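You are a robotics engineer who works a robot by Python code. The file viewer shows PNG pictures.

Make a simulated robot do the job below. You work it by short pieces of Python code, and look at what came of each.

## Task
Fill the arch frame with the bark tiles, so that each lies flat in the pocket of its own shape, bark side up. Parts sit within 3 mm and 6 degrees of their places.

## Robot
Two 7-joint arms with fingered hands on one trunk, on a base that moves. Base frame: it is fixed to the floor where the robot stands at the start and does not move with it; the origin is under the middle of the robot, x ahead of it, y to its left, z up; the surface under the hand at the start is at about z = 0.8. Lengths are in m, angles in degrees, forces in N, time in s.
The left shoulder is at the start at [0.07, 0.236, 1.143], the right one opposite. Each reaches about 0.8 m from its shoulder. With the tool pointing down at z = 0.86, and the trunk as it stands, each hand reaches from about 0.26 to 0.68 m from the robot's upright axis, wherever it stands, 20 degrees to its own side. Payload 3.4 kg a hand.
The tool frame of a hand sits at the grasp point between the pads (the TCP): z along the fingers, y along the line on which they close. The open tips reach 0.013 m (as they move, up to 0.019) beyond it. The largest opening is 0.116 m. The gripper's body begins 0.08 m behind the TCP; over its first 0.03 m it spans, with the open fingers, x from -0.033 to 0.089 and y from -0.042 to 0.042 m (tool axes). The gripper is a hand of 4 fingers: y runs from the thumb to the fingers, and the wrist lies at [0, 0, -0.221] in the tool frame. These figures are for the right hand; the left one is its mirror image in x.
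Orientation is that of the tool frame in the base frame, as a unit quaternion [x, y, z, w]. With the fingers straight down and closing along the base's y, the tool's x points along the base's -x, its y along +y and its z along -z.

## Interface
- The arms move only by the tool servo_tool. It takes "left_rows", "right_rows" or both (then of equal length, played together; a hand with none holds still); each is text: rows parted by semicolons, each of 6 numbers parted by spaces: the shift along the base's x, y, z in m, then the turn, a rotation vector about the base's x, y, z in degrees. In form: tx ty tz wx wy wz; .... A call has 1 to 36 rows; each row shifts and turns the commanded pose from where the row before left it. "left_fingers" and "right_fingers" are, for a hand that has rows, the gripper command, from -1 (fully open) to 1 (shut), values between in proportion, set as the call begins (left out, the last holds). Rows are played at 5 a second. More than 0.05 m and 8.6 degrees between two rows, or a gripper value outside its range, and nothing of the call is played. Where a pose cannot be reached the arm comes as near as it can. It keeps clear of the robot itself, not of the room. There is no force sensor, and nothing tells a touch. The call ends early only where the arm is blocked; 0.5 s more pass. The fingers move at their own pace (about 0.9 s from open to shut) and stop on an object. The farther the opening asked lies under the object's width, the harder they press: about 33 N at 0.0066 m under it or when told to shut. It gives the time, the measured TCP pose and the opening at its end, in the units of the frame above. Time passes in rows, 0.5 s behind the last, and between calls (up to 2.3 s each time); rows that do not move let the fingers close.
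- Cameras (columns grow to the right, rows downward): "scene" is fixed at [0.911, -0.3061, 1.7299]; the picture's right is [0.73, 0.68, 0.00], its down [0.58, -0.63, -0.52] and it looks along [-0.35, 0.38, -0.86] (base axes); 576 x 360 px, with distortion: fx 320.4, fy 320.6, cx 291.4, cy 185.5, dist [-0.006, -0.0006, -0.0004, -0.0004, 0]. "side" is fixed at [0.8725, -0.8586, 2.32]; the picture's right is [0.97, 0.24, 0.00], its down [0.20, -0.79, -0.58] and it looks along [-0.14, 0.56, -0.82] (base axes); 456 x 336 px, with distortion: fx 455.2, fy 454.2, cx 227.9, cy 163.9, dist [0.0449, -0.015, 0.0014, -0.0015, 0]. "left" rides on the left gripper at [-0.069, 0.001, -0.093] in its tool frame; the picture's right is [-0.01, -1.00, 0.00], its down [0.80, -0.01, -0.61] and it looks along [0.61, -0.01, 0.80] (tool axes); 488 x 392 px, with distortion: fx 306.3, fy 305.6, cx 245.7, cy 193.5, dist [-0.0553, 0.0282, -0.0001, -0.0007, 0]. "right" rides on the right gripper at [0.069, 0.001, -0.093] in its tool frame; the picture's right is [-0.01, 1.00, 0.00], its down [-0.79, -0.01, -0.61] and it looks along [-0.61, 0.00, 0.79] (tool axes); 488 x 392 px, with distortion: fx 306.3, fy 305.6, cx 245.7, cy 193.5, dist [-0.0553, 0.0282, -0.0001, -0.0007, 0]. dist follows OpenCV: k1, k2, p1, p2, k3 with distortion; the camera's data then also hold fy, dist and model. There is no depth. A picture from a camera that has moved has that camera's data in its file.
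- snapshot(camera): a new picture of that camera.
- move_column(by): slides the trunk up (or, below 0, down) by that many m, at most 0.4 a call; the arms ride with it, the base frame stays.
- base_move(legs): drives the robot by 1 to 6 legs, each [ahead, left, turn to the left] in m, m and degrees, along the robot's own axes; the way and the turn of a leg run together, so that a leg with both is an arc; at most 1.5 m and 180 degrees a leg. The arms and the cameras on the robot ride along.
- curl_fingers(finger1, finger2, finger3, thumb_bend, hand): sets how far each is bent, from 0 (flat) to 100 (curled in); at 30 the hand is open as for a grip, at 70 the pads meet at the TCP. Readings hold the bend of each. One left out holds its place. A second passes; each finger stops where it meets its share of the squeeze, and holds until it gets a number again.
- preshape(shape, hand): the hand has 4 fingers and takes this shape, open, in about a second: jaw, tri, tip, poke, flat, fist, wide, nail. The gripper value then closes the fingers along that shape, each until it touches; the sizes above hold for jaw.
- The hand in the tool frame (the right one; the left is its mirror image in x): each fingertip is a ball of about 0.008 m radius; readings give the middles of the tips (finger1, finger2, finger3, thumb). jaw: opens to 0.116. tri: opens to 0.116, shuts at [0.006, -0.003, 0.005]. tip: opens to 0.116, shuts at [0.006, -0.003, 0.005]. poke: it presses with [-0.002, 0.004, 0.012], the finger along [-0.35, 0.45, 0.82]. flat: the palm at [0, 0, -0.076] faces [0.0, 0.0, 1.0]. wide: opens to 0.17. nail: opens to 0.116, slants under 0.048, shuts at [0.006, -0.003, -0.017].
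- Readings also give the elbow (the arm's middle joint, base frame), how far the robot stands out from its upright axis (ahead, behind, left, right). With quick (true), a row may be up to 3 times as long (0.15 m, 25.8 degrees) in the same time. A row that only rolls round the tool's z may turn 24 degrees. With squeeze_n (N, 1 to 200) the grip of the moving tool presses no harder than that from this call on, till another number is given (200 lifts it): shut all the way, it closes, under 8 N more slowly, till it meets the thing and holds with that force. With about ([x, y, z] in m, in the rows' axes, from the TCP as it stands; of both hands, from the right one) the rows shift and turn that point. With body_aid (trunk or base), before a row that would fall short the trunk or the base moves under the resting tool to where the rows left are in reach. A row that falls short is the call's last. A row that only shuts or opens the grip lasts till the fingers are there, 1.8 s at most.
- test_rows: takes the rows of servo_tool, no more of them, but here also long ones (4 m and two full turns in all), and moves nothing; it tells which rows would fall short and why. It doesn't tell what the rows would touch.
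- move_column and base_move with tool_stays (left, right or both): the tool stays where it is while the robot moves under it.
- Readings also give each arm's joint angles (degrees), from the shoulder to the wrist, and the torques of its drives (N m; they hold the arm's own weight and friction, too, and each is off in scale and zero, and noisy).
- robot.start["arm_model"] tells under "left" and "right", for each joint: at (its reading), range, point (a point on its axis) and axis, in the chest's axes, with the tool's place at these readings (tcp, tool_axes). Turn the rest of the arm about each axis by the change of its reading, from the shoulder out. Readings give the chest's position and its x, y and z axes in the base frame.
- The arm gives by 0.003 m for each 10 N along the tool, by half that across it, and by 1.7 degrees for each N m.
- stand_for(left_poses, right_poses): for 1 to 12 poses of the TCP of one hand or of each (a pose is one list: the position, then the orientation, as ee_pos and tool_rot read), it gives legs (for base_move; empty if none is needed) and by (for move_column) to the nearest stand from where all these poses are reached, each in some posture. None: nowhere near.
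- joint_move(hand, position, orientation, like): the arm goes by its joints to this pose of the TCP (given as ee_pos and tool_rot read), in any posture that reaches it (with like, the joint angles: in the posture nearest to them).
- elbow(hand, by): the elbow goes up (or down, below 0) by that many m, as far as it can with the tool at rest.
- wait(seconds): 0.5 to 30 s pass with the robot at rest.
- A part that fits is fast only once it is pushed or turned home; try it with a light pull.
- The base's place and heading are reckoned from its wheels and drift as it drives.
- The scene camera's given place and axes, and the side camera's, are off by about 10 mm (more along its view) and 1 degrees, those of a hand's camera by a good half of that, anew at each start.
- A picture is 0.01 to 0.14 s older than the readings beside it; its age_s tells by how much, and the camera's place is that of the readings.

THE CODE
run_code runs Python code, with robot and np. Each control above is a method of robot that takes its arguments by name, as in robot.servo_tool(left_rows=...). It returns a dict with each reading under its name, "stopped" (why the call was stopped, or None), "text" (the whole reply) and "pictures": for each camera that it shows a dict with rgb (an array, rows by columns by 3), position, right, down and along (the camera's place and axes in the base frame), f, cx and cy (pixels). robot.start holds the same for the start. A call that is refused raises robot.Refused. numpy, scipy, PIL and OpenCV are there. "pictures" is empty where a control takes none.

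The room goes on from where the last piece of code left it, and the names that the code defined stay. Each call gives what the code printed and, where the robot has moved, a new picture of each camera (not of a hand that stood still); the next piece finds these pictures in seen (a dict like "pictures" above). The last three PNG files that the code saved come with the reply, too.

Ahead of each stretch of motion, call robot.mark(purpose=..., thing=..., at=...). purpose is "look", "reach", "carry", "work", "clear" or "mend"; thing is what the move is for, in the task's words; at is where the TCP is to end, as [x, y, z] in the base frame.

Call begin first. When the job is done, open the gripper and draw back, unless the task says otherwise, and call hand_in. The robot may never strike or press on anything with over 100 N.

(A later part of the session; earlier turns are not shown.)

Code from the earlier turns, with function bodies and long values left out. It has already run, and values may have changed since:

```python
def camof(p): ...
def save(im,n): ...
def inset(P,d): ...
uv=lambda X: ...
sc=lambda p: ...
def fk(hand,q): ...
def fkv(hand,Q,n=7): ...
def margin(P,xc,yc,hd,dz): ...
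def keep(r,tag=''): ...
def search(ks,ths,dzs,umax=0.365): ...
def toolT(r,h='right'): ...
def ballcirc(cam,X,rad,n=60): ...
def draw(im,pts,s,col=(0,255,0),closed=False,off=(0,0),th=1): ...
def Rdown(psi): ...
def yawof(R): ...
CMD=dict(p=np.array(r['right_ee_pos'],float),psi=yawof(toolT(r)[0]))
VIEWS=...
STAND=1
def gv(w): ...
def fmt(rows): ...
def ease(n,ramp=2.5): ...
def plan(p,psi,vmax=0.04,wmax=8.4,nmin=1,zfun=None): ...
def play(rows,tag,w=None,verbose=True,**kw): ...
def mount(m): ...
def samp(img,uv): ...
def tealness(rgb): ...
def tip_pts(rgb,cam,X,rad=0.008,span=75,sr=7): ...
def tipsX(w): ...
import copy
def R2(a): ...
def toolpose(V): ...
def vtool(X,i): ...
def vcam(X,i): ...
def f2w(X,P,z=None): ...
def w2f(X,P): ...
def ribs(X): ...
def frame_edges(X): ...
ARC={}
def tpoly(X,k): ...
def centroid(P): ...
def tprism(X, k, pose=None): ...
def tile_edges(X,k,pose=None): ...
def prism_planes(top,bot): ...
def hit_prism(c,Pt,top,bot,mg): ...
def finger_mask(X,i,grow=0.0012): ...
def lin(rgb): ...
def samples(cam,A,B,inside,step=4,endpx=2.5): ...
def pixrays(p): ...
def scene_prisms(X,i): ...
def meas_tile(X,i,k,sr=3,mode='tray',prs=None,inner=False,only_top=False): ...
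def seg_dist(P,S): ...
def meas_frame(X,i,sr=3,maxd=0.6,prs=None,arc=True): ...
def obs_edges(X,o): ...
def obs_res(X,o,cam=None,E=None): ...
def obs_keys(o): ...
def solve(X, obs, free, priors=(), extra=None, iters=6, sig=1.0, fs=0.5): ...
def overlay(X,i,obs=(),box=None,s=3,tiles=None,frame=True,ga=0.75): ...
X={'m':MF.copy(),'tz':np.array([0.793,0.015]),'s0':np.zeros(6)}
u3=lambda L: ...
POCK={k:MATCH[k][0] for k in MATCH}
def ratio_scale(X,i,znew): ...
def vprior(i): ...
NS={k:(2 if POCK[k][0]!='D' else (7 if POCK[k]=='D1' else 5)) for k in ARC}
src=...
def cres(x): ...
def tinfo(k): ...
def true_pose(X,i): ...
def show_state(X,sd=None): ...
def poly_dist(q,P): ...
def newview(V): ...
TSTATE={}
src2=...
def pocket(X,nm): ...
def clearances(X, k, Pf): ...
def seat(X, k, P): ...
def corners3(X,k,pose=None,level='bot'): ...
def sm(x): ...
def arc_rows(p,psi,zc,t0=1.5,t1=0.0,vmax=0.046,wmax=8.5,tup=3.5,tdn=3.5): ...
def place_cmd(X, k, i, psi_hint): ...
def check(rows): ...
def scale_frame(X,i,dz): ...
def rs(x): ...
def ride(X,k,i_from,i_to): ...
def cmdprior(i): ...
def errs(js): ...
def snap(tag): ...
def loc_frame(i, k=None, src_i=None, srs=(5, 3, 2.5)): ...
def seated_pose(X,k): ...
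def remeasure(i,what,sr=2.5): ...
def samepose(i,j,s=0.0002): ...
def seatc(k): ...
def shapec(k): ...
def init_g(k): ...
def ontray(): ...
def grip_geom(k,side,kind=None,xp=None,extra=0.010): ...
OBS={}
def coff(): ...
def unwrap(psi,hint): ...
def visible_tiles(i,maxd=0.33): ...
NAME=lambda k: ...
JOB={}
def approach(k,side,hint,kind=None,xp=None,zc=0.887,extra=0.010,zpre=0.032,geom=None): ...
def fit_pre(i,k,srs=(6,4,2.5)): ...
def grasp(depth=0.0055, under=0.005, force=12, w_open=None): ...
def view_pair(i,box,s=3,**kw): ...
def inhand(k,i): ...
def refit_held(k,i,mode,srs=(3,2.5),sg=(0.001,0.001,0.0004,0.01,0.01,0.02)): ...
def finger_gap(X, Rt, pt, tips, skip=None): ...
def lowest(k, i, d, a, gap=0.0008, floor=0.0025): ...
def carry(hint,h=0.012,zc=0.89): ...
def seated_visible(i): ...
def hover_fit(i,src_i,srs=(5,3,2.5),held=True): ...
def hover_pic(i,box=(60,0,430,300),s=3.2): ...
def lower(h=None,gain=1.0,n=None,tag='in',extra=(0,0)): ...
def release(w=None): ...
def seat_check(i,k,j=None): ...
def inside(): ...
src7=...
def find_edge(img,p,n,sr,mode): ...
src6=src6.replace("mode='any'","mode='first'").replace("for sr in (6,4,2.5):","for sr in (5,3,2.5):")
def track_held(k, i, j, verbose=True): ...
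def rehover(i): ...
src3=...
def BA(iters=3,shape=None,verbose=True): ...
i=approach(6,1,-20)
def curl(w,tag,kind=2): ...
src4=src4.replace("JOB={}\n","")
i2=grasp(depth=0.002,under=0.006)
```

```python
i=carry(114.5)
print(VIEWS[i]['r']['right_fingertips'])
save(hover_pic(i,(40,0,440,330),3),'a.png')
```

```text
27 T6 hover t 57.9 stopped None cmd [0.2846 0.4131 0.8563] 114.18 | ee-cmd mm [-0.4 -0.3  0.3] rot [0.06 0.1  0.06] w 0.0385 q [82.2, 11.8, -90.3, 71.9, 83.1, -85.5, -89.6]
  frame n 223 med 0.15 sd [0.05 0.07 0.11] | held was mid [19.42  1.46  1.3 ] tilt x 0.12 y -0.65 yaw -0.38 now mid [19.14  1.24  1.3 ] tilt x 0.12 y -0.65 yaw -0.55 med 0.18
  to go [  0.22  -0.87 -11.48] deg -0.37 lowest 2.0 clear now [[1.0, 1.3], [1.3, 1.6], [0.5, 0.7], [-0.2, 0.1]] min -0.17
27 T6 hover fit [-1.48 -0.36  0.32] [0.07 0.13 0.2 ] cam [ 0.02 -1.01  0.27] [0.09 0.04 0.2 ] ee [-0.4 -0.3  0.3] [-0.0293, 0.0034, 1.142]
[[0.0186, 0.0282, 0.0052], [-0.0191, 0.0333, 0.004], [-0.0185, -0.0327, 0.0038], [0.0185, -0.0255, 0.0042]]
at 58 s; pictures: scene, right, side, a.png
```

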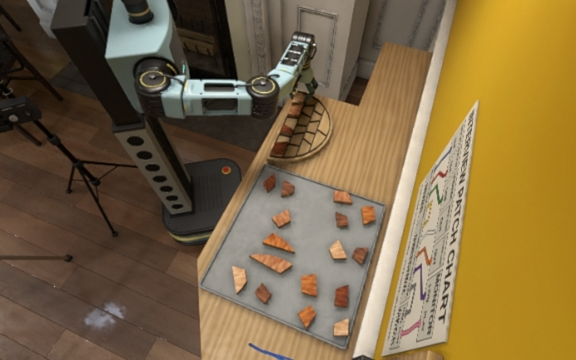

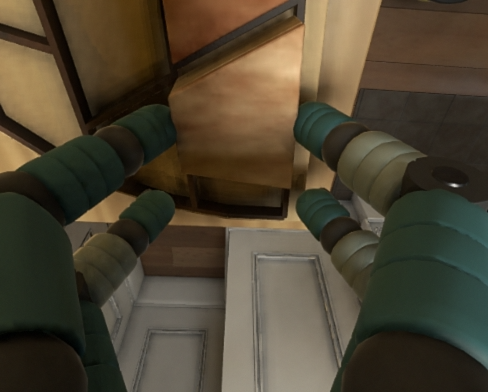

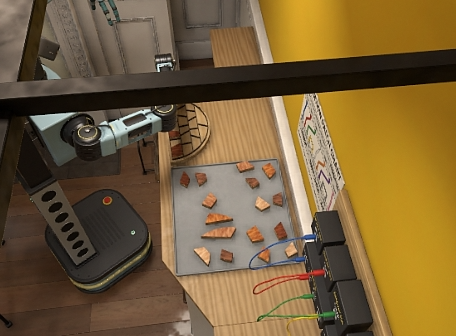

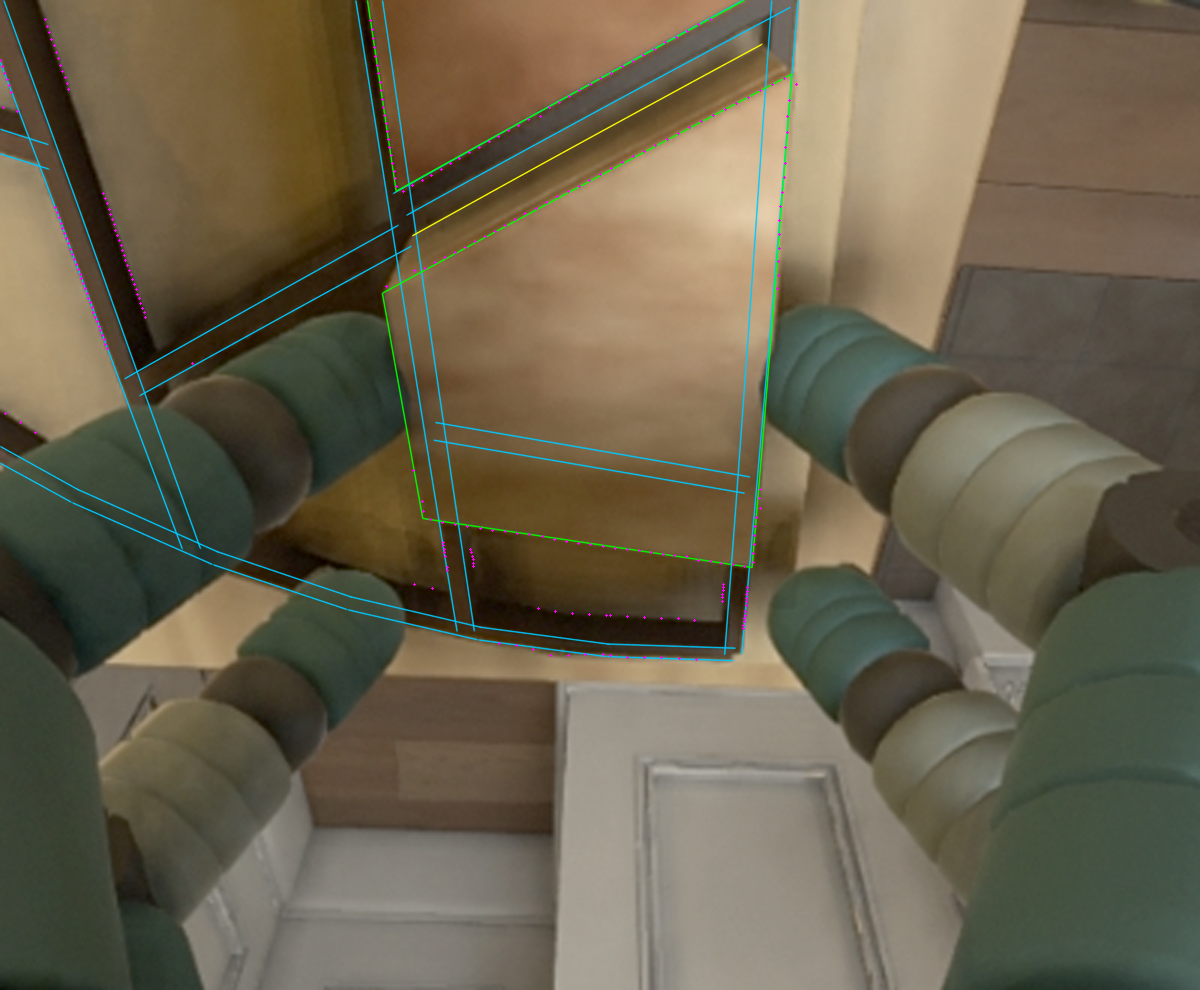

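```python
src6=src6.replace("""    i=newview(play(np.zeros((1,6)),'T%d open'%k,w=w or JOB['w']+0.010))
""","""    w=w or JOB['w']+0.010
    i=newview(play(np.zeros((1,6)),'T%d open'%k,w=w) if JOB['kind']==4 else curl(w,'T%d open'%k,JOB['kind']))
    JOB['before']=corners3(X,k,VIEWS[j]['tiles'][k])
""").replace("""    JOB['zc']=zc;""","""    if j is not None: print('  moved on release',((corners3(X,k,nm)-JOB['before']).mean(0)*1e3).round(2))
    JOB['zc']=zc;""")
exec(src6)
i=lower(gain=0.6,extra=(0.0002,0))
ims=[hover_pic(i,(130,0,350,240),3.5)]
if inside():
    i=release(); ims.append(hover_pic(i,(130,0,350,240),3.5)); errs([i])
save(np.hstack(ims),'a.png')
```

```text
28 T6 in t 59.0 stopped None cmd [0.285  0.4126 0.8468] 113.96 | ee-cmd mm [-2.1 -1.   1.4] rot [ 0.    0.   -0.13] w 0.0385 q [81.3, 11.7, -90.7, 71.6, 82.5, -84.8, -89.3]
  frame n 251 med 0.11 sd [0.04 0.06 0.1 ] | held was mid [19.42  1.46  1.3 ] tilt x 0.12 y -0.65 yaw -0.38 now mid [19.32  1.37  1.18] tilt x 0.07 y -0.66 yaw -0.37 med 0.12
  to go [-0.45  0.14 -2.85] deg 0.27 lowest 2.0 clear now [[1.2, 1.0], [0.6, 0.4], [0.7, 0.5], [1.2, 1.0]] min 0.44
28 T6 in fit [-1.15 -0.66  1.03] [ 0.02  0.14 -0.04] cam [-0.53 -0.6   1.17] [-0.07  0.03 -0.1 ] ee [-2.1 -1.   1.4] [-0.0293, 0.0034, 1.142]
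  underside over floor [2.7 2.7 3.1 3.1]
29 T6 open t 59.8 stopped None w 0.0545 bend [51.0, 53.0, 53.0, 52.0] fingers
  seated? corner heights [-0.3 -0.6 -0.5 -0.4] sd z 0.20 shift [0.4 0.3] med 0.10 n [40 37 18 27] clear [[1.3, 1.3], [0.8, 0.9], [0.4, 0.4], [0.6, 0.6]]
  moved on release [-0.01  0.54 -3.32]
  as flat: med 0.19 clear [[1.3, 1.3], [0.6, 0.6], [0.4, 0.3], [0.8, 0.8]]
29 T6 open fit [-1.24 -0.64  1.  ] [ 0.02  0.15 -0.04] cam [-0.63 -0.57  1.19] [-0.05  0.04 -0.1 ] ee [-2.2 -1.   1.4] [-0.0293, 0.0034, 1.142]
at 60 s; pictures: scene, right, side, a.png
```

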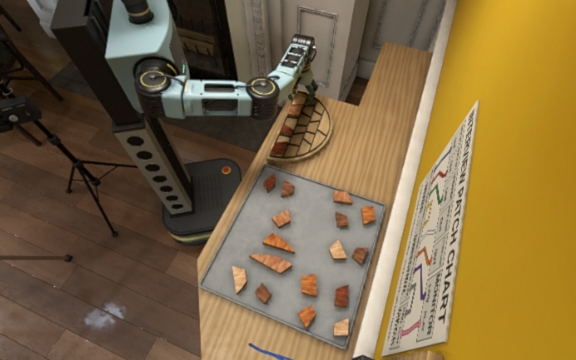

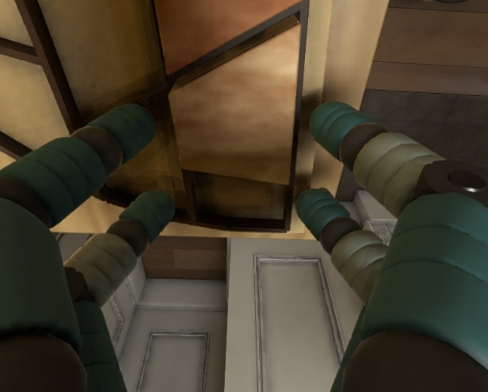

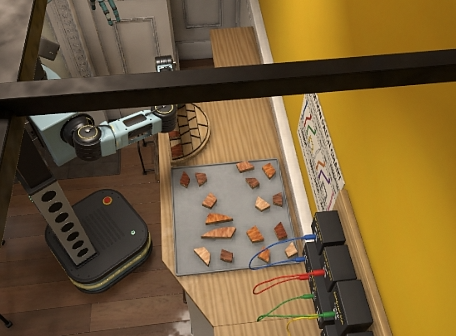

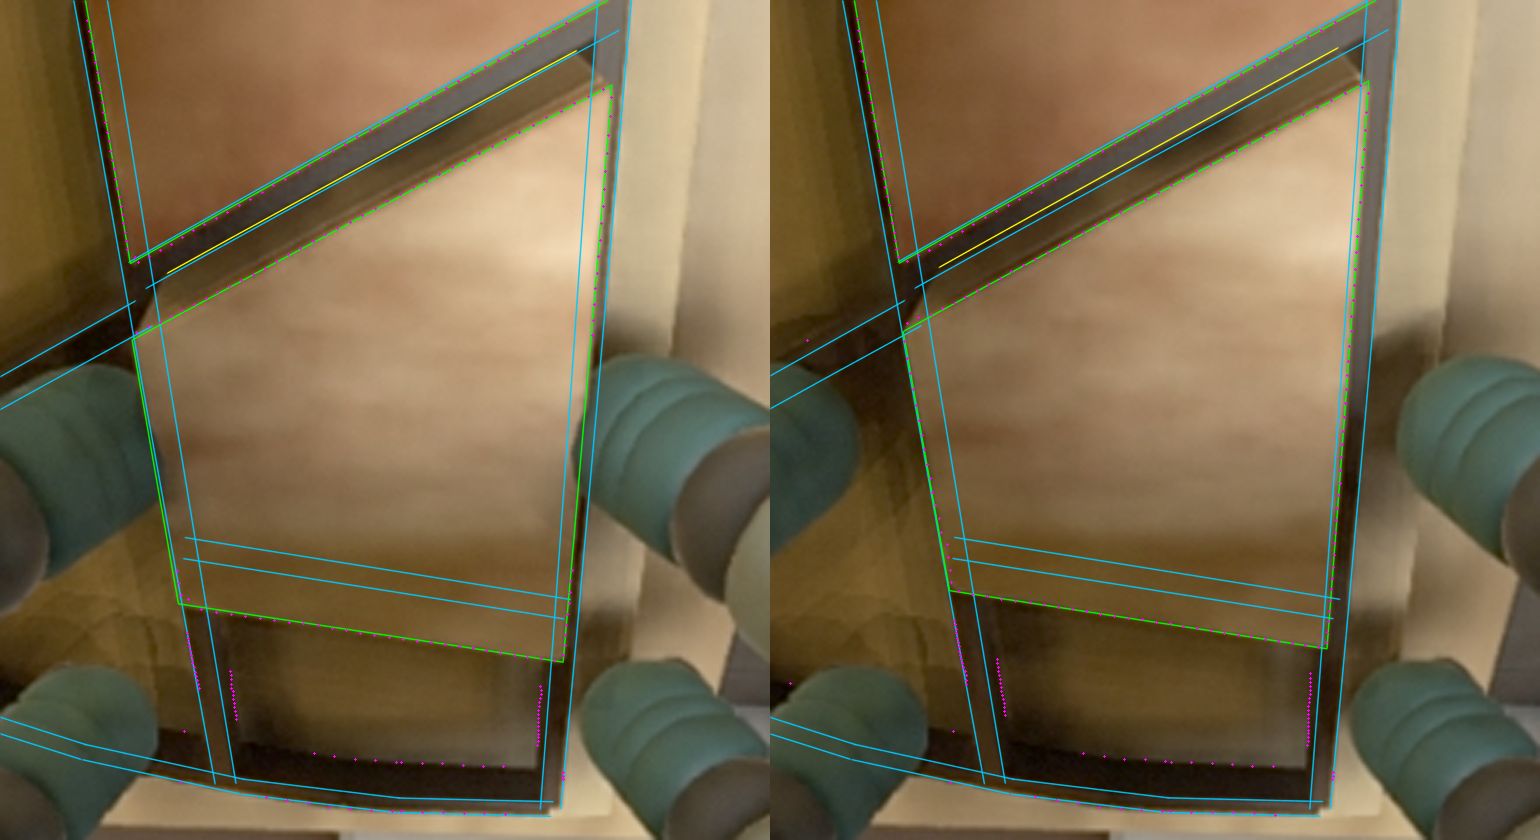

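```python
src3=src3.replace("own=np.min([poly_dist(tips(w-u),tpoly(X,k)) for u in ((0.005,) if kind==4 else (0.005,0.012,0.02))],0)-0.008","own=poly_dist(tips(w-0.005),tpoly(X,k))-0.008")
exec(src3)
def fetch(k,side,hg,hp,depth=0.002,go=True,**kw):
    i=approach(k,side,hg,**kw); assert VIEWS[i]['r']['stopped'] is None
    G=fit_pre(i,k); P=X['t%d'%k].reshape(-1,2); Q,a=seat(X,k,P); cl=clearances(X,k,Q)*1e3
    ok=0.55<cl.mean()<1.3 and cl.std()<0.25 and G['near'][1]>0.002 and obs_res(X,OBS[(i,k)]).std()<0.5
    if not ok or not go: save(view_pair(i,(0,0,488,392),2.5),'a.png'); print('stopped before the grip'); return
    pick(hp,depth)
def pick(hp,depth=0.002,**kw):
    k=JOB['k']; i2=grasp(depth=depth,under=0.006,**kw); o=VIEWS[i2]['held']; nm=VIEWS[i2]['tiles'][k]
    ims=[hover_pic(i2,(110,0,370,270),2.6)]
    if obs_res(X,o).std()>0.5 or np.abs(X[nm][3:5]).max()>0.035 or VIEWS[i2]['r']['stopped']: save(ims[0],'a.png'); print('stopped after the grip'); return
    i=carry(hp); ims.append(hover_pic(i,(40,0,440,270),2.6)); save(np.hstack(ims),'a.png')
def setdown(gain=0.75,extra=(0,0)):
    i=lower(gain=gain,extra=extra); ims=[hover_pic(i,(130,0,350,250),2.8)]
    if inside(): i=release(); ims.append(hover_pic(i,(130,0,350,250),2.8))
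    save(np.hstack(ims),'a.png')
fetch(16,-1,94,-65.5)
```

```text
30 T16 pre t 65.1 stopped None cmd [ 0.6977 -0.1945  0.8567] 94.35 | ee-cmd mm [-1.4 -0.3  0.2] rot [-0.08 -0.08 -0.05] w 0.0516 q [78.5, 102.3, -94.1, 68.3, 97.9, -76.6, -165.0]
T16 A1 w 41.1 clear 0.94 sd 0.01 rms 0.48 n 104 | off [-0.3 -0.3] yaw -0.2 own [-2.5 18.9 10.1 -2.5] near T15 17.1 tz [0.8061 0.0194]
31 T16 down t 66.2 stopped None cmd [ 0.6974 -0.1947  0.8274] 94.18 | ee-cmd mm [0.6 0.5 0.7] rot [-0.08 -0.08  0.12] w 0.0516 q [76.6, 100.4, -98.4, 66.6, 101.0, -71.3, -165.9]
32 T16 close t 67.3 stopped None w 0.039 bend [56.0, 53.0, 53.0, 59.0] fingers
shift mm [-1.9 -0.1] deg 0.03 rms 0.52 clear 0.95 sd 0.03 mid [19.5   1.82  2.94] tilt x -0.44 y -0.05 yaw 0.07 tips [[0.0188, 0.0291, 0.0052], [-0.0191, 0.0333, 0.004], [-0.0185, -0.0327, 0.0038], [0.019, -0.0246, 0.0051]]
stopped after the grip
at 67 s; pictures: scene, right, side, a.png
```

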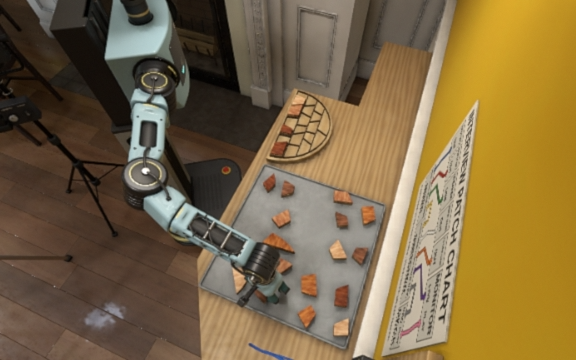

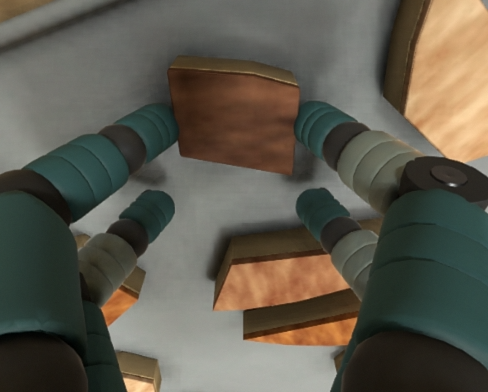

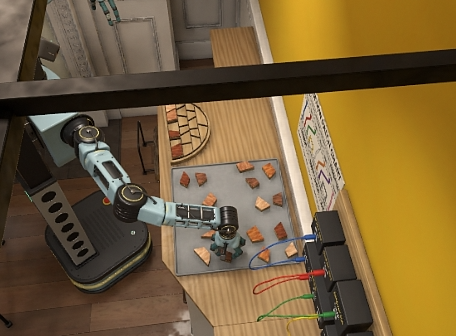

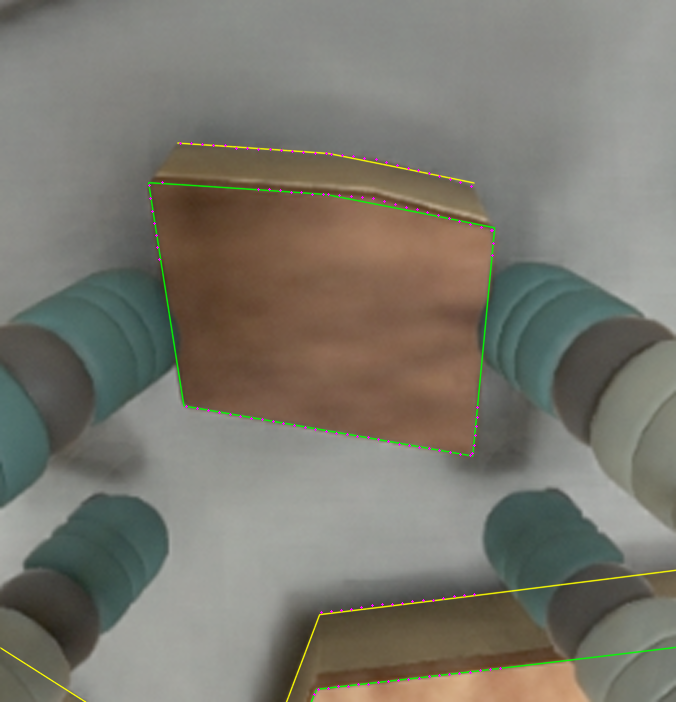

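```python
Xk=copy.deepcopy(X); fv=[i for (i,w),o in OBS.items() if w=='f' and o is not None and i in(1,6,7,9,15,16,21,22,27,28)]
for N_ in (14,16,17,18,19,20,22,24):
    NARC=N_; Y=copy.deepcopy(Xk)
    for sr in (3,2.5):
        ob=[meas_frame(Y,i,sr=sr) for i in fv]
        for o in ob:
            s_=o['e']>=80
            for key in('e','p','d'): o[key]=o[key][s_]
        solve(Y,ob,{'fg':[0,1]})
    rr=np.concatenate([obs_res(Y,o) for o in ob if len(o['e'])]); print(N_,len(rr),np.mean(np.minimum(np.abs(rr),1)).round(3),Y['fg'][:2].round(5))
```

```text
14 398 0.404 [ 0.17009 -0.00019]
16 395 0.383 [ 0.16993 -0.00047]
17 403 0.304 [ 0.16986 -0.00041]
18 392 0.21 [ 1.6974e-01 -9.0000e-05]
19 395 0.288 [ 1.6967e-01 -8.0000e-05]
20 398 0.354 [ 0.16966 -0.00032]
22 378 0.261 [ 1.6961e-01 -1.6000e-04]
24 388 0.335 [ 0.16955 -0.00026]
at 67 s; pictures: none, as the robot has not moved
```

```python
NARC=18
def arcn(): a=np.pi*(np.arange(NARC)+0.5)/NARC; return np.c_[np.cos(a),np.sin(a)]
def arcdist(X,P): return X['fg'][0]*np.cos(np.pi/2/NARC)-((np.atleast_2d(P)-[0,X['fg'][1]])@arcn().T).max(1)
def hxp(X,y):
    n=arcn()[:NARC//2]; return ((X['fg'][0]*np.cos(np.pi/2/NARC)-(y-X['fg'][1])*n[:,1])/n[:,0]).min()
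src2=src2.replace("hx=lambda y:np.sqrt(max(R*R-(y-cy)**2,1e-8))","hx=lambda y:hxp(X,y)").replace("out.append(X['fg'][0]-np.hypot(ends[:,0],ends[:,1]-X['fg'][1]))","out.append(arcdist(X,ends))")
exec(src2)
CH={}
for k,j in ARC.items():
    Q=pocket(X,POCK[k]); a,b=Q[j],Q[(j+1)%len(Q)]; an=lambda p:np.arctan2(p[1]-X['fg'][1],p[0])%(2*np.pi) if p[1]>0.001 else (0 if p[0]>0 else np.pi)
    vs=[X['fg'][0]*np.array([np.cos(t),np.sin(t)])+[0,X['fg'][1]] for t in np.pi*np.arange(1,NARC)/NARC if an(a)+0.035<t<an(b)-0.035]
    F=inset(np.vstack([Q[:j+1]]+vs+[Q[j+1:]]),0.0024); a,b=F[j],F[(j+1+len(vs))%len(F)]; L=np.linalg.norm(b-a); t=(b-a)/L; n=np.array([t[1],-t[0]])
    CH[k]=np.array([[(v-a)@t/L,(v-a)@n] for v in F[j+1:j+1+len(vs)]]).reshape(-1,2); NS[k]=len(vs)+1; print(k,POCK[k],CH[k].round(4).tolist())
def tpoly(X,k):
    P=X['t%d'%k].reshape(-1,2)
    if k in ARC:
        j=ARC[k]; a,b=P[j],P[(j+1)%len(P)]; t=(b-a)/np.linalg.norm(b-a); n=np.array([t[1],-t[0]])
        P=np.vstack([P[:j+1],a+CH[k][:,:1]*(b-a)+CH[k][:,1:]*n,P[j+1:]])
    return P
for rep in range(2):
    for (i,w) in list(OBS):
        if (w=='f' or w in ARC) and OBS[(i,w)] is not None: remeasure(i,[w])
    BA(3,verbose=rep==1)
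i2=JOB['close']; o,_=refit_held(16,i2,'tray',srs=(3,2.5)); VIEWS[i2]['held']=o; print(inhand(16,i2),obs_res(X,o).std())
assert obs_res(X,o).std()<0.4
i=carry(-65.5); save(hover_pic(i,(40,0,440,270),2.6),'a.png')
```

```text
1 C1 [[0.5268, 0.0019]]
2 B1 [[0.7847, 0.0014]]
4 B6 [[0.2153, 0.0014]]
10 A7 [[0.635, 0.0017]]
11 D2 [[0.2971, 0.0058], [0.6201, 0.0062], [0.9402, 0.0015]]
12 D1 [[0.1324, 0.0064], [0.353, 0.0124], [0.5781, 0.0134], [0.8007, 0.0092]]
15 C5 [[0.4732, 0.0019]]
16 A1 [[0.365, 0.0017]]
m [-4.02  4.3  -0.18] [ 0.48 -0.17 -0.37] tz [0.806  0.0194] tb [-9.e-05] fp [0.3136 0.288  0.4287 0.8242] fr [0.0029 0.0071] fg [ 1.698e-01 -1.000e-04  4.600e-02  8.790e-02  1.258e-01]
  sd {'m': [0.13, 0.11, 0.32, 0.59, 0.73, 0.72], 'tz': [0.38, 0.06], 'fp': [0.21, 0.22, 0.82, 0.39], 'fr': [0.02, 0.05]}
  cl [0.0009415] co {'co1': [-1.22, -0.92, 0.84, -1.43, 0.35, 1.07]}
mid [19.37  1.8   2.97] tilt x -0.42 y -0.01 yaw 0.05 0.14051117931589774
33 T16 hover t 73.7 stopped None cmd [0.2806 0.415  0.8578] -65.21 | ee-cmd mm [ 0.4 -1.   0.4] rot [0.12 0.19 0.22] w 0.039 q [81.3, 11.3, -89.0, 71.5, 82.1, -86.3, 89.7]
  frame n 277 med 0.23 sd [0.08 0.05 0.12] | held was mid [19.37  1.8   2.97] tilt x -0.42 y -0.01 yaw 0.05 now mid [19.22  2.23  2.94] tilt x -0.43 y -0.03 yaw -0.29 med 0.08
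  to go [ -2.1    1.01 -12.42] deg -0.58 lowest 2.0 clear now [[2.1, 2.5], [-0.7, -0.2], [-0.5, -0.2], [2.2, 2.8]] min -0.68
33 T16 hover fit [ 0.28 -1.96  1.19] [0.14 0.12 0.24] cam [-0.11 -1.11 -0.39] [ 0.21 -0.04  0.2 ] ee [ 0.4 -1.   0.4] [-0.0309, 0.0021, 1.1443]
at 74 s; pictures: scene, right, side, a.png
```

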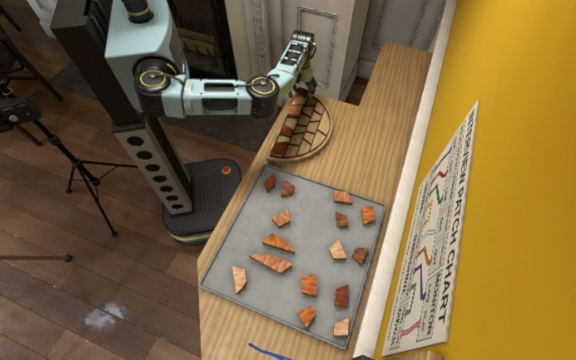

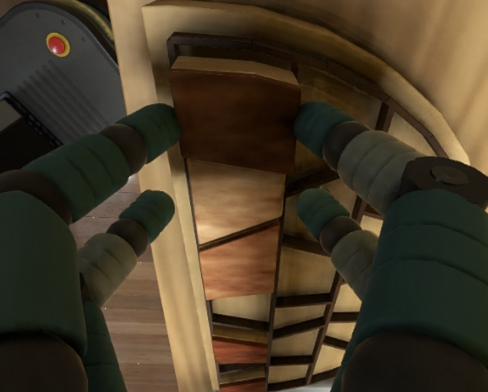

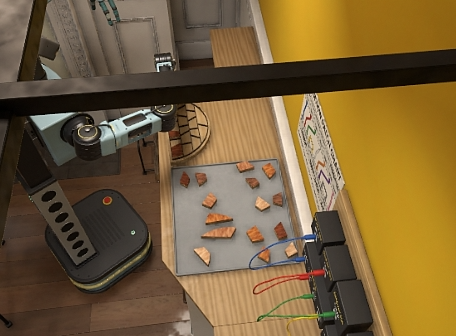

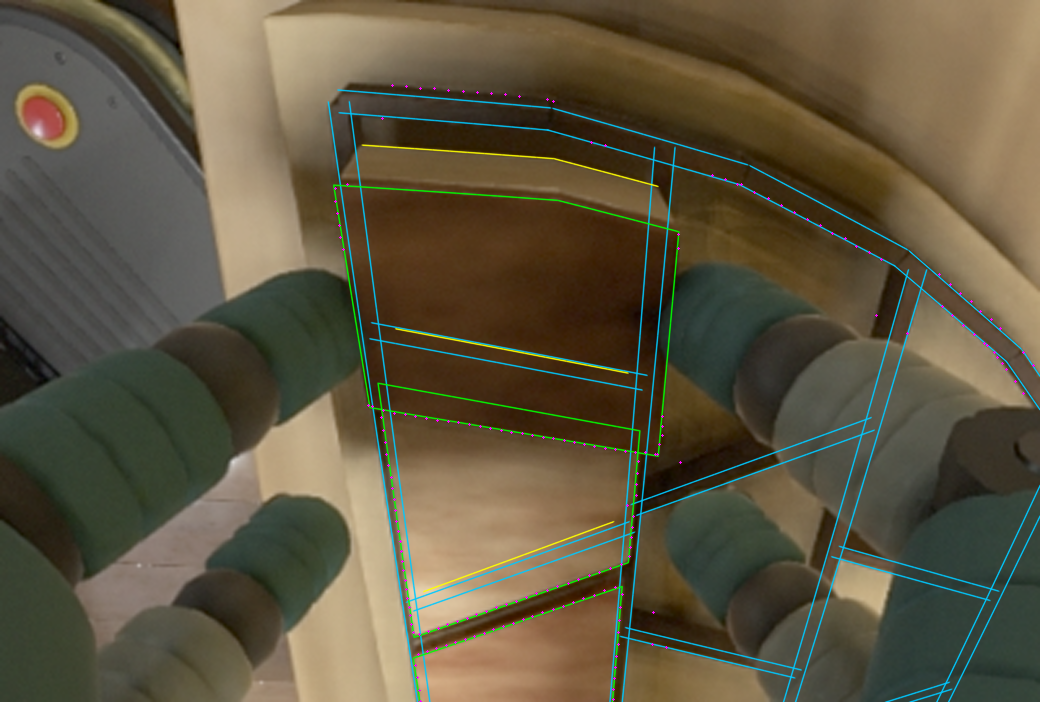

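```python
_s=src[src.index('def find_edge'):src.index('def lin(')].replace('def find_edge','def _fe').replace("(b>3.0)","(b>np.clip(0.035*pr.mean((1,2)),1.2,3.0))")
exec(_s); src7=src7.replace("0.3*m.max(1),2.5)","0.3*m.max(1),1.4)"); exec(src7[src7.index('def find_edge'):])
hover_fit(33,JOB['close'],srs=(3,2.5))
i=lower(h=0.0092,gain=0.75,tag='hover2')
save(overlay(X,i,[o for key,o in OBS.items() if key[0]==i]+[VIEWS[i]['held']],box=(130,0,400,250),s=4,ga=0.5),'a.png')
```

```text
frame n 289 med 0.23 sd [0.08 0.04 0.12] | held was mid [19.37  1.8   2.97] tilt x -0.42 y -0.01 yaw 0.05 now mid [19.29  2.22  2.89] tilt x -0.46 y -0.03 yaw -0.19 med 0.13
  to go [ -2.03   0.95 -12.48] deg -0.47 lowest 2.0 clear now [[2.1, 2.4], [-0.6, -0.2], [-0.4, -0.2], [2.1, 2.7]] min -0.57
33 T16 hover fit [ 0.27 -1.95  1.2 ] [0.15 0.12 0.23] cam [-0.11 -1.11 -0.39] [ 0.21 -0.04  0.2 ] ee [ 0.4 -1.   0.4] [-0.0309, 0.0021, 1.1443]
34 T16 hover2 t 74.6 stopped None cmd [0.2791 0.4157 0.8545] -65.57 | ee-cmd mm [ 0.5 -1.3  0.6] rot [-0.03  0.16 -0.09] w 0.039 q [80.9, 10.8, -89.2, 70.9, 81.8, -86.1, 90.1]
  frame n 272 med 0.18 sd [0.07 0.05 0.11] | held was mid [19.37  1.8   2.97] tilt x -0.42 y -0.01 yaw 0.05 now mid [19.3   2.21  2.89] tilt x -0.47 y -0.03 yaw -0.11 med 0.14
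  to go [-0.84  0.19 -8.74] deg 0.10 lowest 2.0 clear now [[1.7, 1.8], [0.6, 0.6], [0.3, 0.2], [1.3, 1.4]] min 0.25
34 T16 hover2 fit [ 0.66 -1.85  0.77] [0.04 0.17 0.1 ] cam [ 0.26 -1.39  1.48] [0.07 0.1  0.07] ee [ 0.5 -1.3  0.6] [-0.0309, 0.0022, 1.1443]
at 75 s; pictures: scene, right, side, a.png
```

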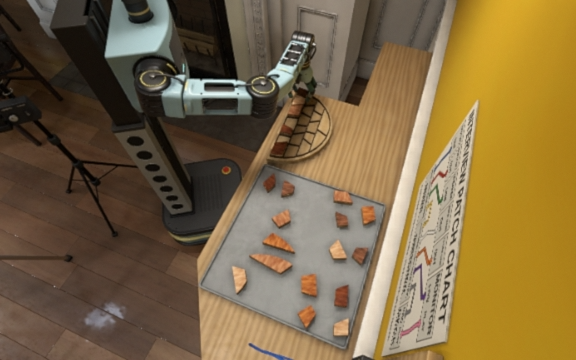

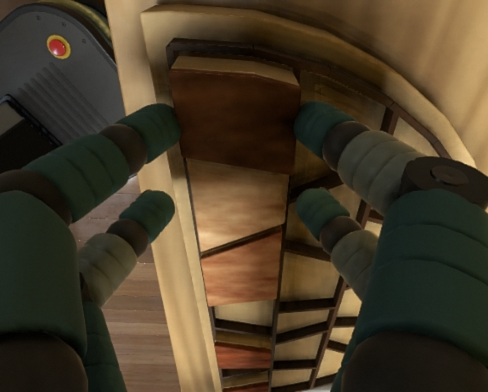

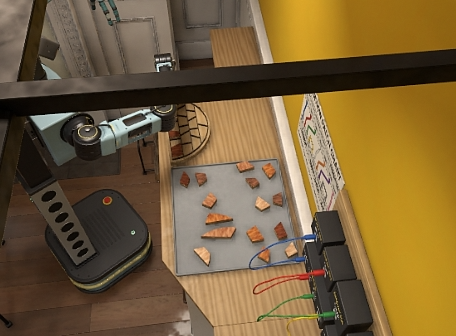

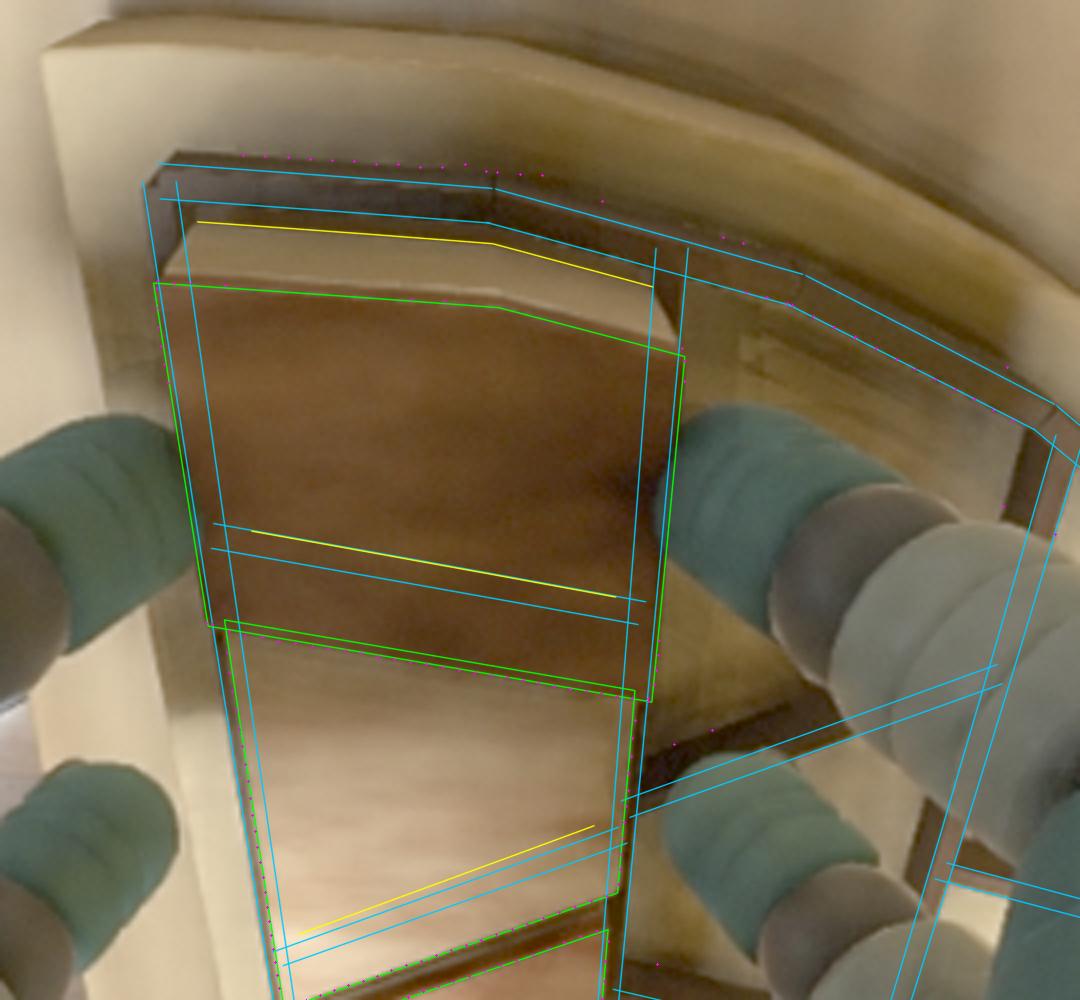

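```python
setdown(gain=0.8)
```

```text
35 T16 in t 75.5 stopped None cmd [0.2784 0.4158 0.8478] -65.49 | ee-cmd mm [-0.   0.3  2.2] rot [-0.03  0.16 -0.17] w 0.039 q [80.2, 10.5, -89.5, 70.5, 81.3, -85.5, 90.1]
  frame n 272 med 0.23 sd [0.08 0.05 0.11] | held was mid [19.37  1.8   2.97] tilt x -0.42 y -0.01 yaw 0.05 now mid [19.33  2.15  2.81] tilt x -0.50 y -0.03 yaw 0.01 med 0.24
  to go [ 0.63 -0.05 -1.94] deg 0.22 lowest 2.0 clear now [[0.6, 0.5], [1.2, 1.1], [1.6, 1.4], [0.9, 0.6]] min 0.53
35 T16 in fit [-0.05 -1.75  0.63] [0.07 0.13 0.01] cam [-1.52 -0.39  0.24] [ 0.08  0.04 -0.14] ee [-0.   0.3  2.2] [-0.0309, 0.0022, 1.1443]
  underside over floor [1.9 2.1 2.  1.8]
36 T16 open t 76.6 stopped None w 0.0536 bend [52.0, 53.0, 53.0, 51.0] fingers
  seated? corner heights [-0.5  2.8  3.  -0.5] sd z 0.20 shift [-0.9 -0.2] med 0.20 n [22 28 22 11 20] clear [[-0.3, 0.2], [-0.3, 0.2], [1.8, 2.2], [2.0, 2.3]]
  moved on release [-0.01 -1.34 -0.74]
at 77 s; pictures: scene, right, side, a.png
```

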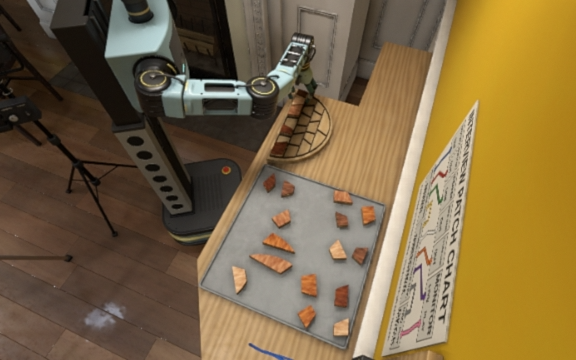

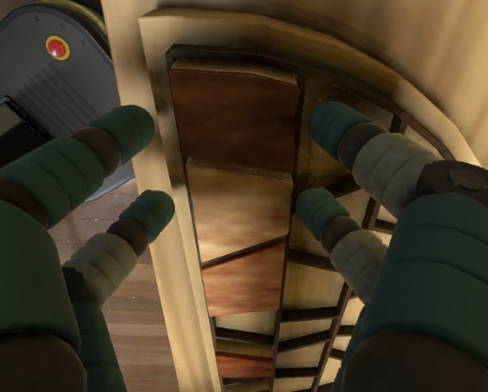

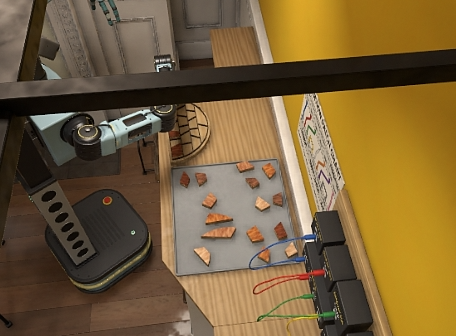

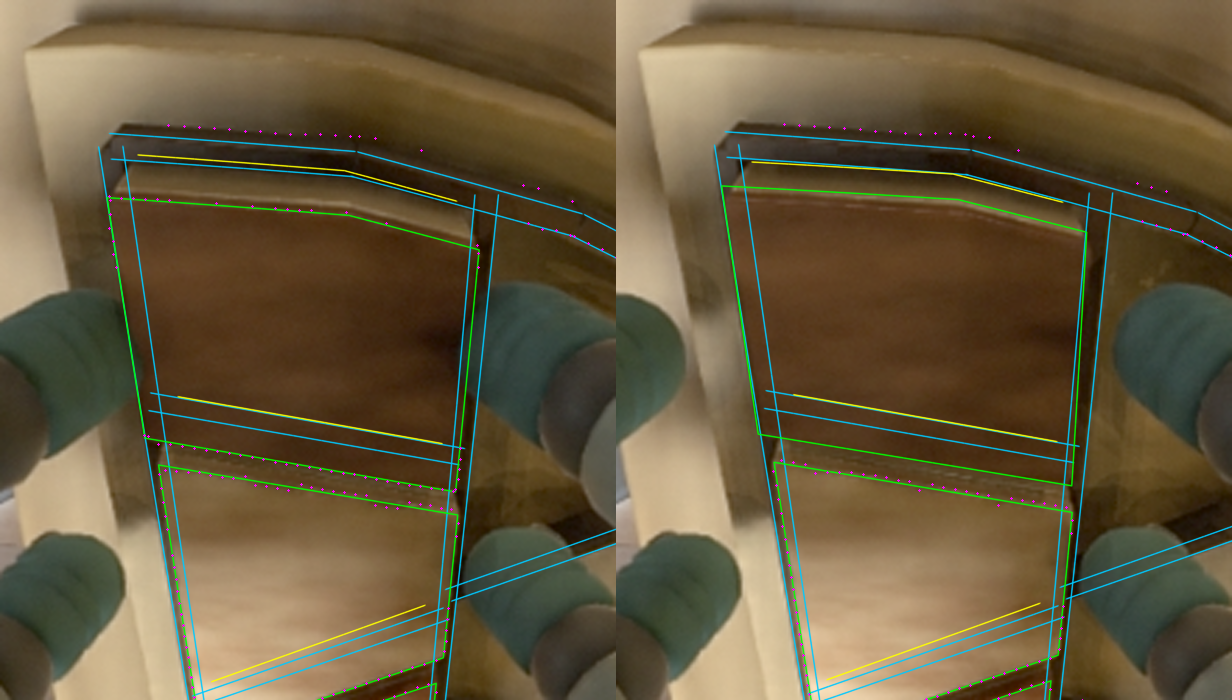

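```python
X['tl']=np.array([0.003,0.0003])
_s=src[src.index('def tile_edges'):src.index('def prism_planes')]
def tile_edges(X,k,pose=None):
    top,bot=tprism(X,k,pose); N,_=prism_planes(top,bot); upv=N[-2]; N=N[:-2]; Np=np.roll(N,1,0); o=(N+Np)/(1+(N*Np).sum(1))[:,None]
    lip=top-X['tl'][0]*upv-X['tl'][1]*o; top=top-X['tb'][0]*o
    return np.concatenate([np.stack([L,np.roll(L,-1,0)],1) for L in (top,bot,lip)])
_s=src[src.index('def meas_tile'):src.index('def seg_dist')]
_s=_s.replace("            if inner and facing>0.12: todo.append((j,top,-N[j],1))","            if inner and facing>0.12: todo.append((j,top,-N[j],1)); todo.append((2*n+j,tile_edges(X,k,VIEWS[i].get('tiles',{}).get(k))[2*n:,0],-N[j]+N[-2],4))")
_s=_s.replace("(3,'top' if mode=='tray' else mode)):","(3,'top' if mode=='tray' else mode),(4,'rib')):").replace("if s.any(): q[s],good[s],_=find_edge(img,p[s],nr[s],sr,mo)","if s.any():\n            q[s],good[s],stg=find_edge(img,p[s],nr[s],sr,mo)\n            if code==1: good[s]&=(stg>3.5)&(((q[s]-p[s])*nr[s]).sum(1)<(2.0 if sr<3.5 else sr))")
exec(_s); MT_SRC=_s
_s=src[src.index('def obs_keys'):src.index('def solve')].replace("'tz','tb']","'tz','tb','tl']"); exec(_s)
src3=src3.replace("'tz','tb','fp'","'tz','tb','tl','fp'").replace("[('tb',0.0002,0.0003)]","[('tb',0.0002,0.0003),('tl',np.array([0.003,0.0003]),0.001)]"); exec(src3)
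OBS[(36,16)]=None; X['q16']=seated_pose(X,16)
for rep in range(2):
    for (i,w) in list(OBS):
        if w!='f' and i>=3 and OBS[(i,w)] is not None: remeasure(i,[w])
    BA(2,verbose=rep==1)
print(X['tl'])
X['q16']=seated_pose(X,16); seat_check(36,16,35)
save(overlay(X,36,[o for key,o in OBS.items() if key[0]==36],box=(140,30,340,230),s=4,ga=0.5),'a.png')
```

```text
m [-4.23  4.29 -0.07] [ 0.44 -0.2  -0.32] tz [0.8057 0.0194] tb [-5.e-05] fp [0.3133 0.2882 0.4295 0.8237] fr [0.0029 0.0072] fg [1.701e-01 1.000e-04 4.610e-02 8.810e-02 1.261e-01]
  sd {'m': [0.12, 0.11, 0.32, 0.5, 0.67, 0.67], 'tz': [0.36, 0.06], 'fp': [0.19, 0.2, 0.74, 0.35], 'fr': [0.02, 0.05]}
  cl [0.00090551] co {'co1': [-1.15, -0.9, 0.79, -0.87, 0.51, 0.97]}
[0.00356527 0.00013641]
  seated? corner heights [1.5 1.3 0.9 1. ] sd z 0.19 shift [-0.7 -0.1] med 0.17 n [21 27 21  1  4  0  0  0  0  0  0  0  0 11 20] clear [[0.1, 0.2], [1.0, 1.1], [1.8, 1.8], [0.9, 0.8]]
  moved on release [-0.73  0.25 -1.27]
  as flat: med 0.55 clear [[0.1, 0.3], [0.5, 0.7], [1.7, 1.8], [1.3, 1.3]]
at 77 s; pictures: a.png
```

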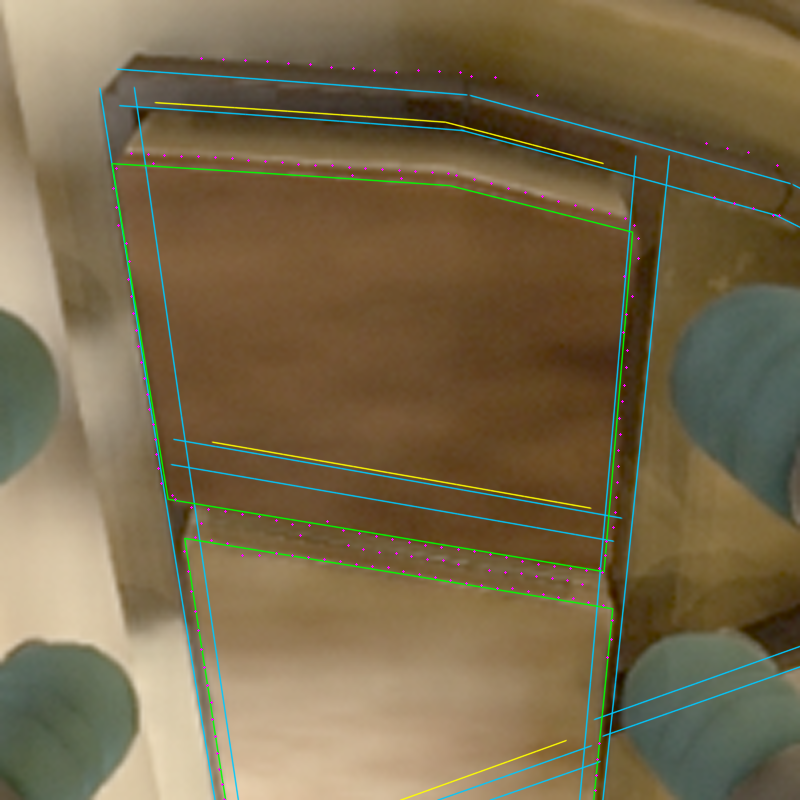

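```python
fetch(1,-1,-90,-65.5)
```

```text
37 T1 pre t 80.6 stopped None cmd [0.4614 0.0396 0.8563] -90.29 | ee-cmd mm [-0.6 -2.3  1.3] rot [ 0.    0.16 -0.19] w 0.042 q [76.1, 99.9, -90.1, 131.2, 82.8, -77.9, 86.8]
T1 C1 w 33.2 clear 0.96 sd 0.03 rms 0.33 n 145 | off [-0.7  0.3] yaw 0.1 own [-2.5 13.   2.5 -2.5] near T2 12.3 tz [0.8057 0.0194]
38 T1 down t 81.9 stopped None cmd [0.4607 0.04   0.8259] -90.2 | ee-cmd mm [-0.5 -1.1  1.1] rot [-0.08  0.24 -0.29] w 0.042 q [72.7, 97.9, -93.0, 129.5, 78.9, -72.9, 88.0]
39 T1 close t 83.2 stopped None w 0.0303 bend [58.0, 56.0, 56.0, 61.0] fingers
shift mm [ 1.73 -0.17] deg 0.14 rms 0.30 clear 0.92 sd 0.02 mid [17.42  2.38  1.65] tilt x -0.46 y -0.84 yaw -0.27 tips [[0.0195, 0.0251, 0.0066], [-0.0188, 0.0293, 0.0054], [-0.0194, -0.0287, 0.005], [0.019, -0.0202, 0.0045]]
40 T1 hover t 87.1 stopped None cmd [0.3737 0.4119 0.8561] -65.69 | ee-cmd mm [-1.  -2.1  1.1] rot [-0.1   0.06 -0.23] w 0.0302 q [81.6, 16.8, -87.5, 63.2, 82.7, -86.3, 76.6]
  frame n 400 med 0.20 sd [0.06 0.05 0.1 ] | held was mid [17.42  2.38  1.65] tilt x -0.46 y -0.84 yaw -0.27 now mid [17.59  2.91  1.55] tilt x -0.42 y -0.92 yaw -0.38 med 0.32
  to go [ -0.23  -0.26 -12.99] deg -0.02 lowest 2.0 clear now [[1.2, 1.2], [1.1, 1.2], [0.6, 0.6], [0.6, 0.7]] min 0.56
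40 T1 hover fit [-1.52 -1.03  1.7 ] [-0.01 -0.01 -0.09] cam [-1.84 -1.02  1.46] [ 0.13 -0.08 -0.11] ee [-1.  -2.1  1.1] [-0.0286, 0.0024, 1.1423]
at 87 s; pictures: scene, right, side, a.png
```

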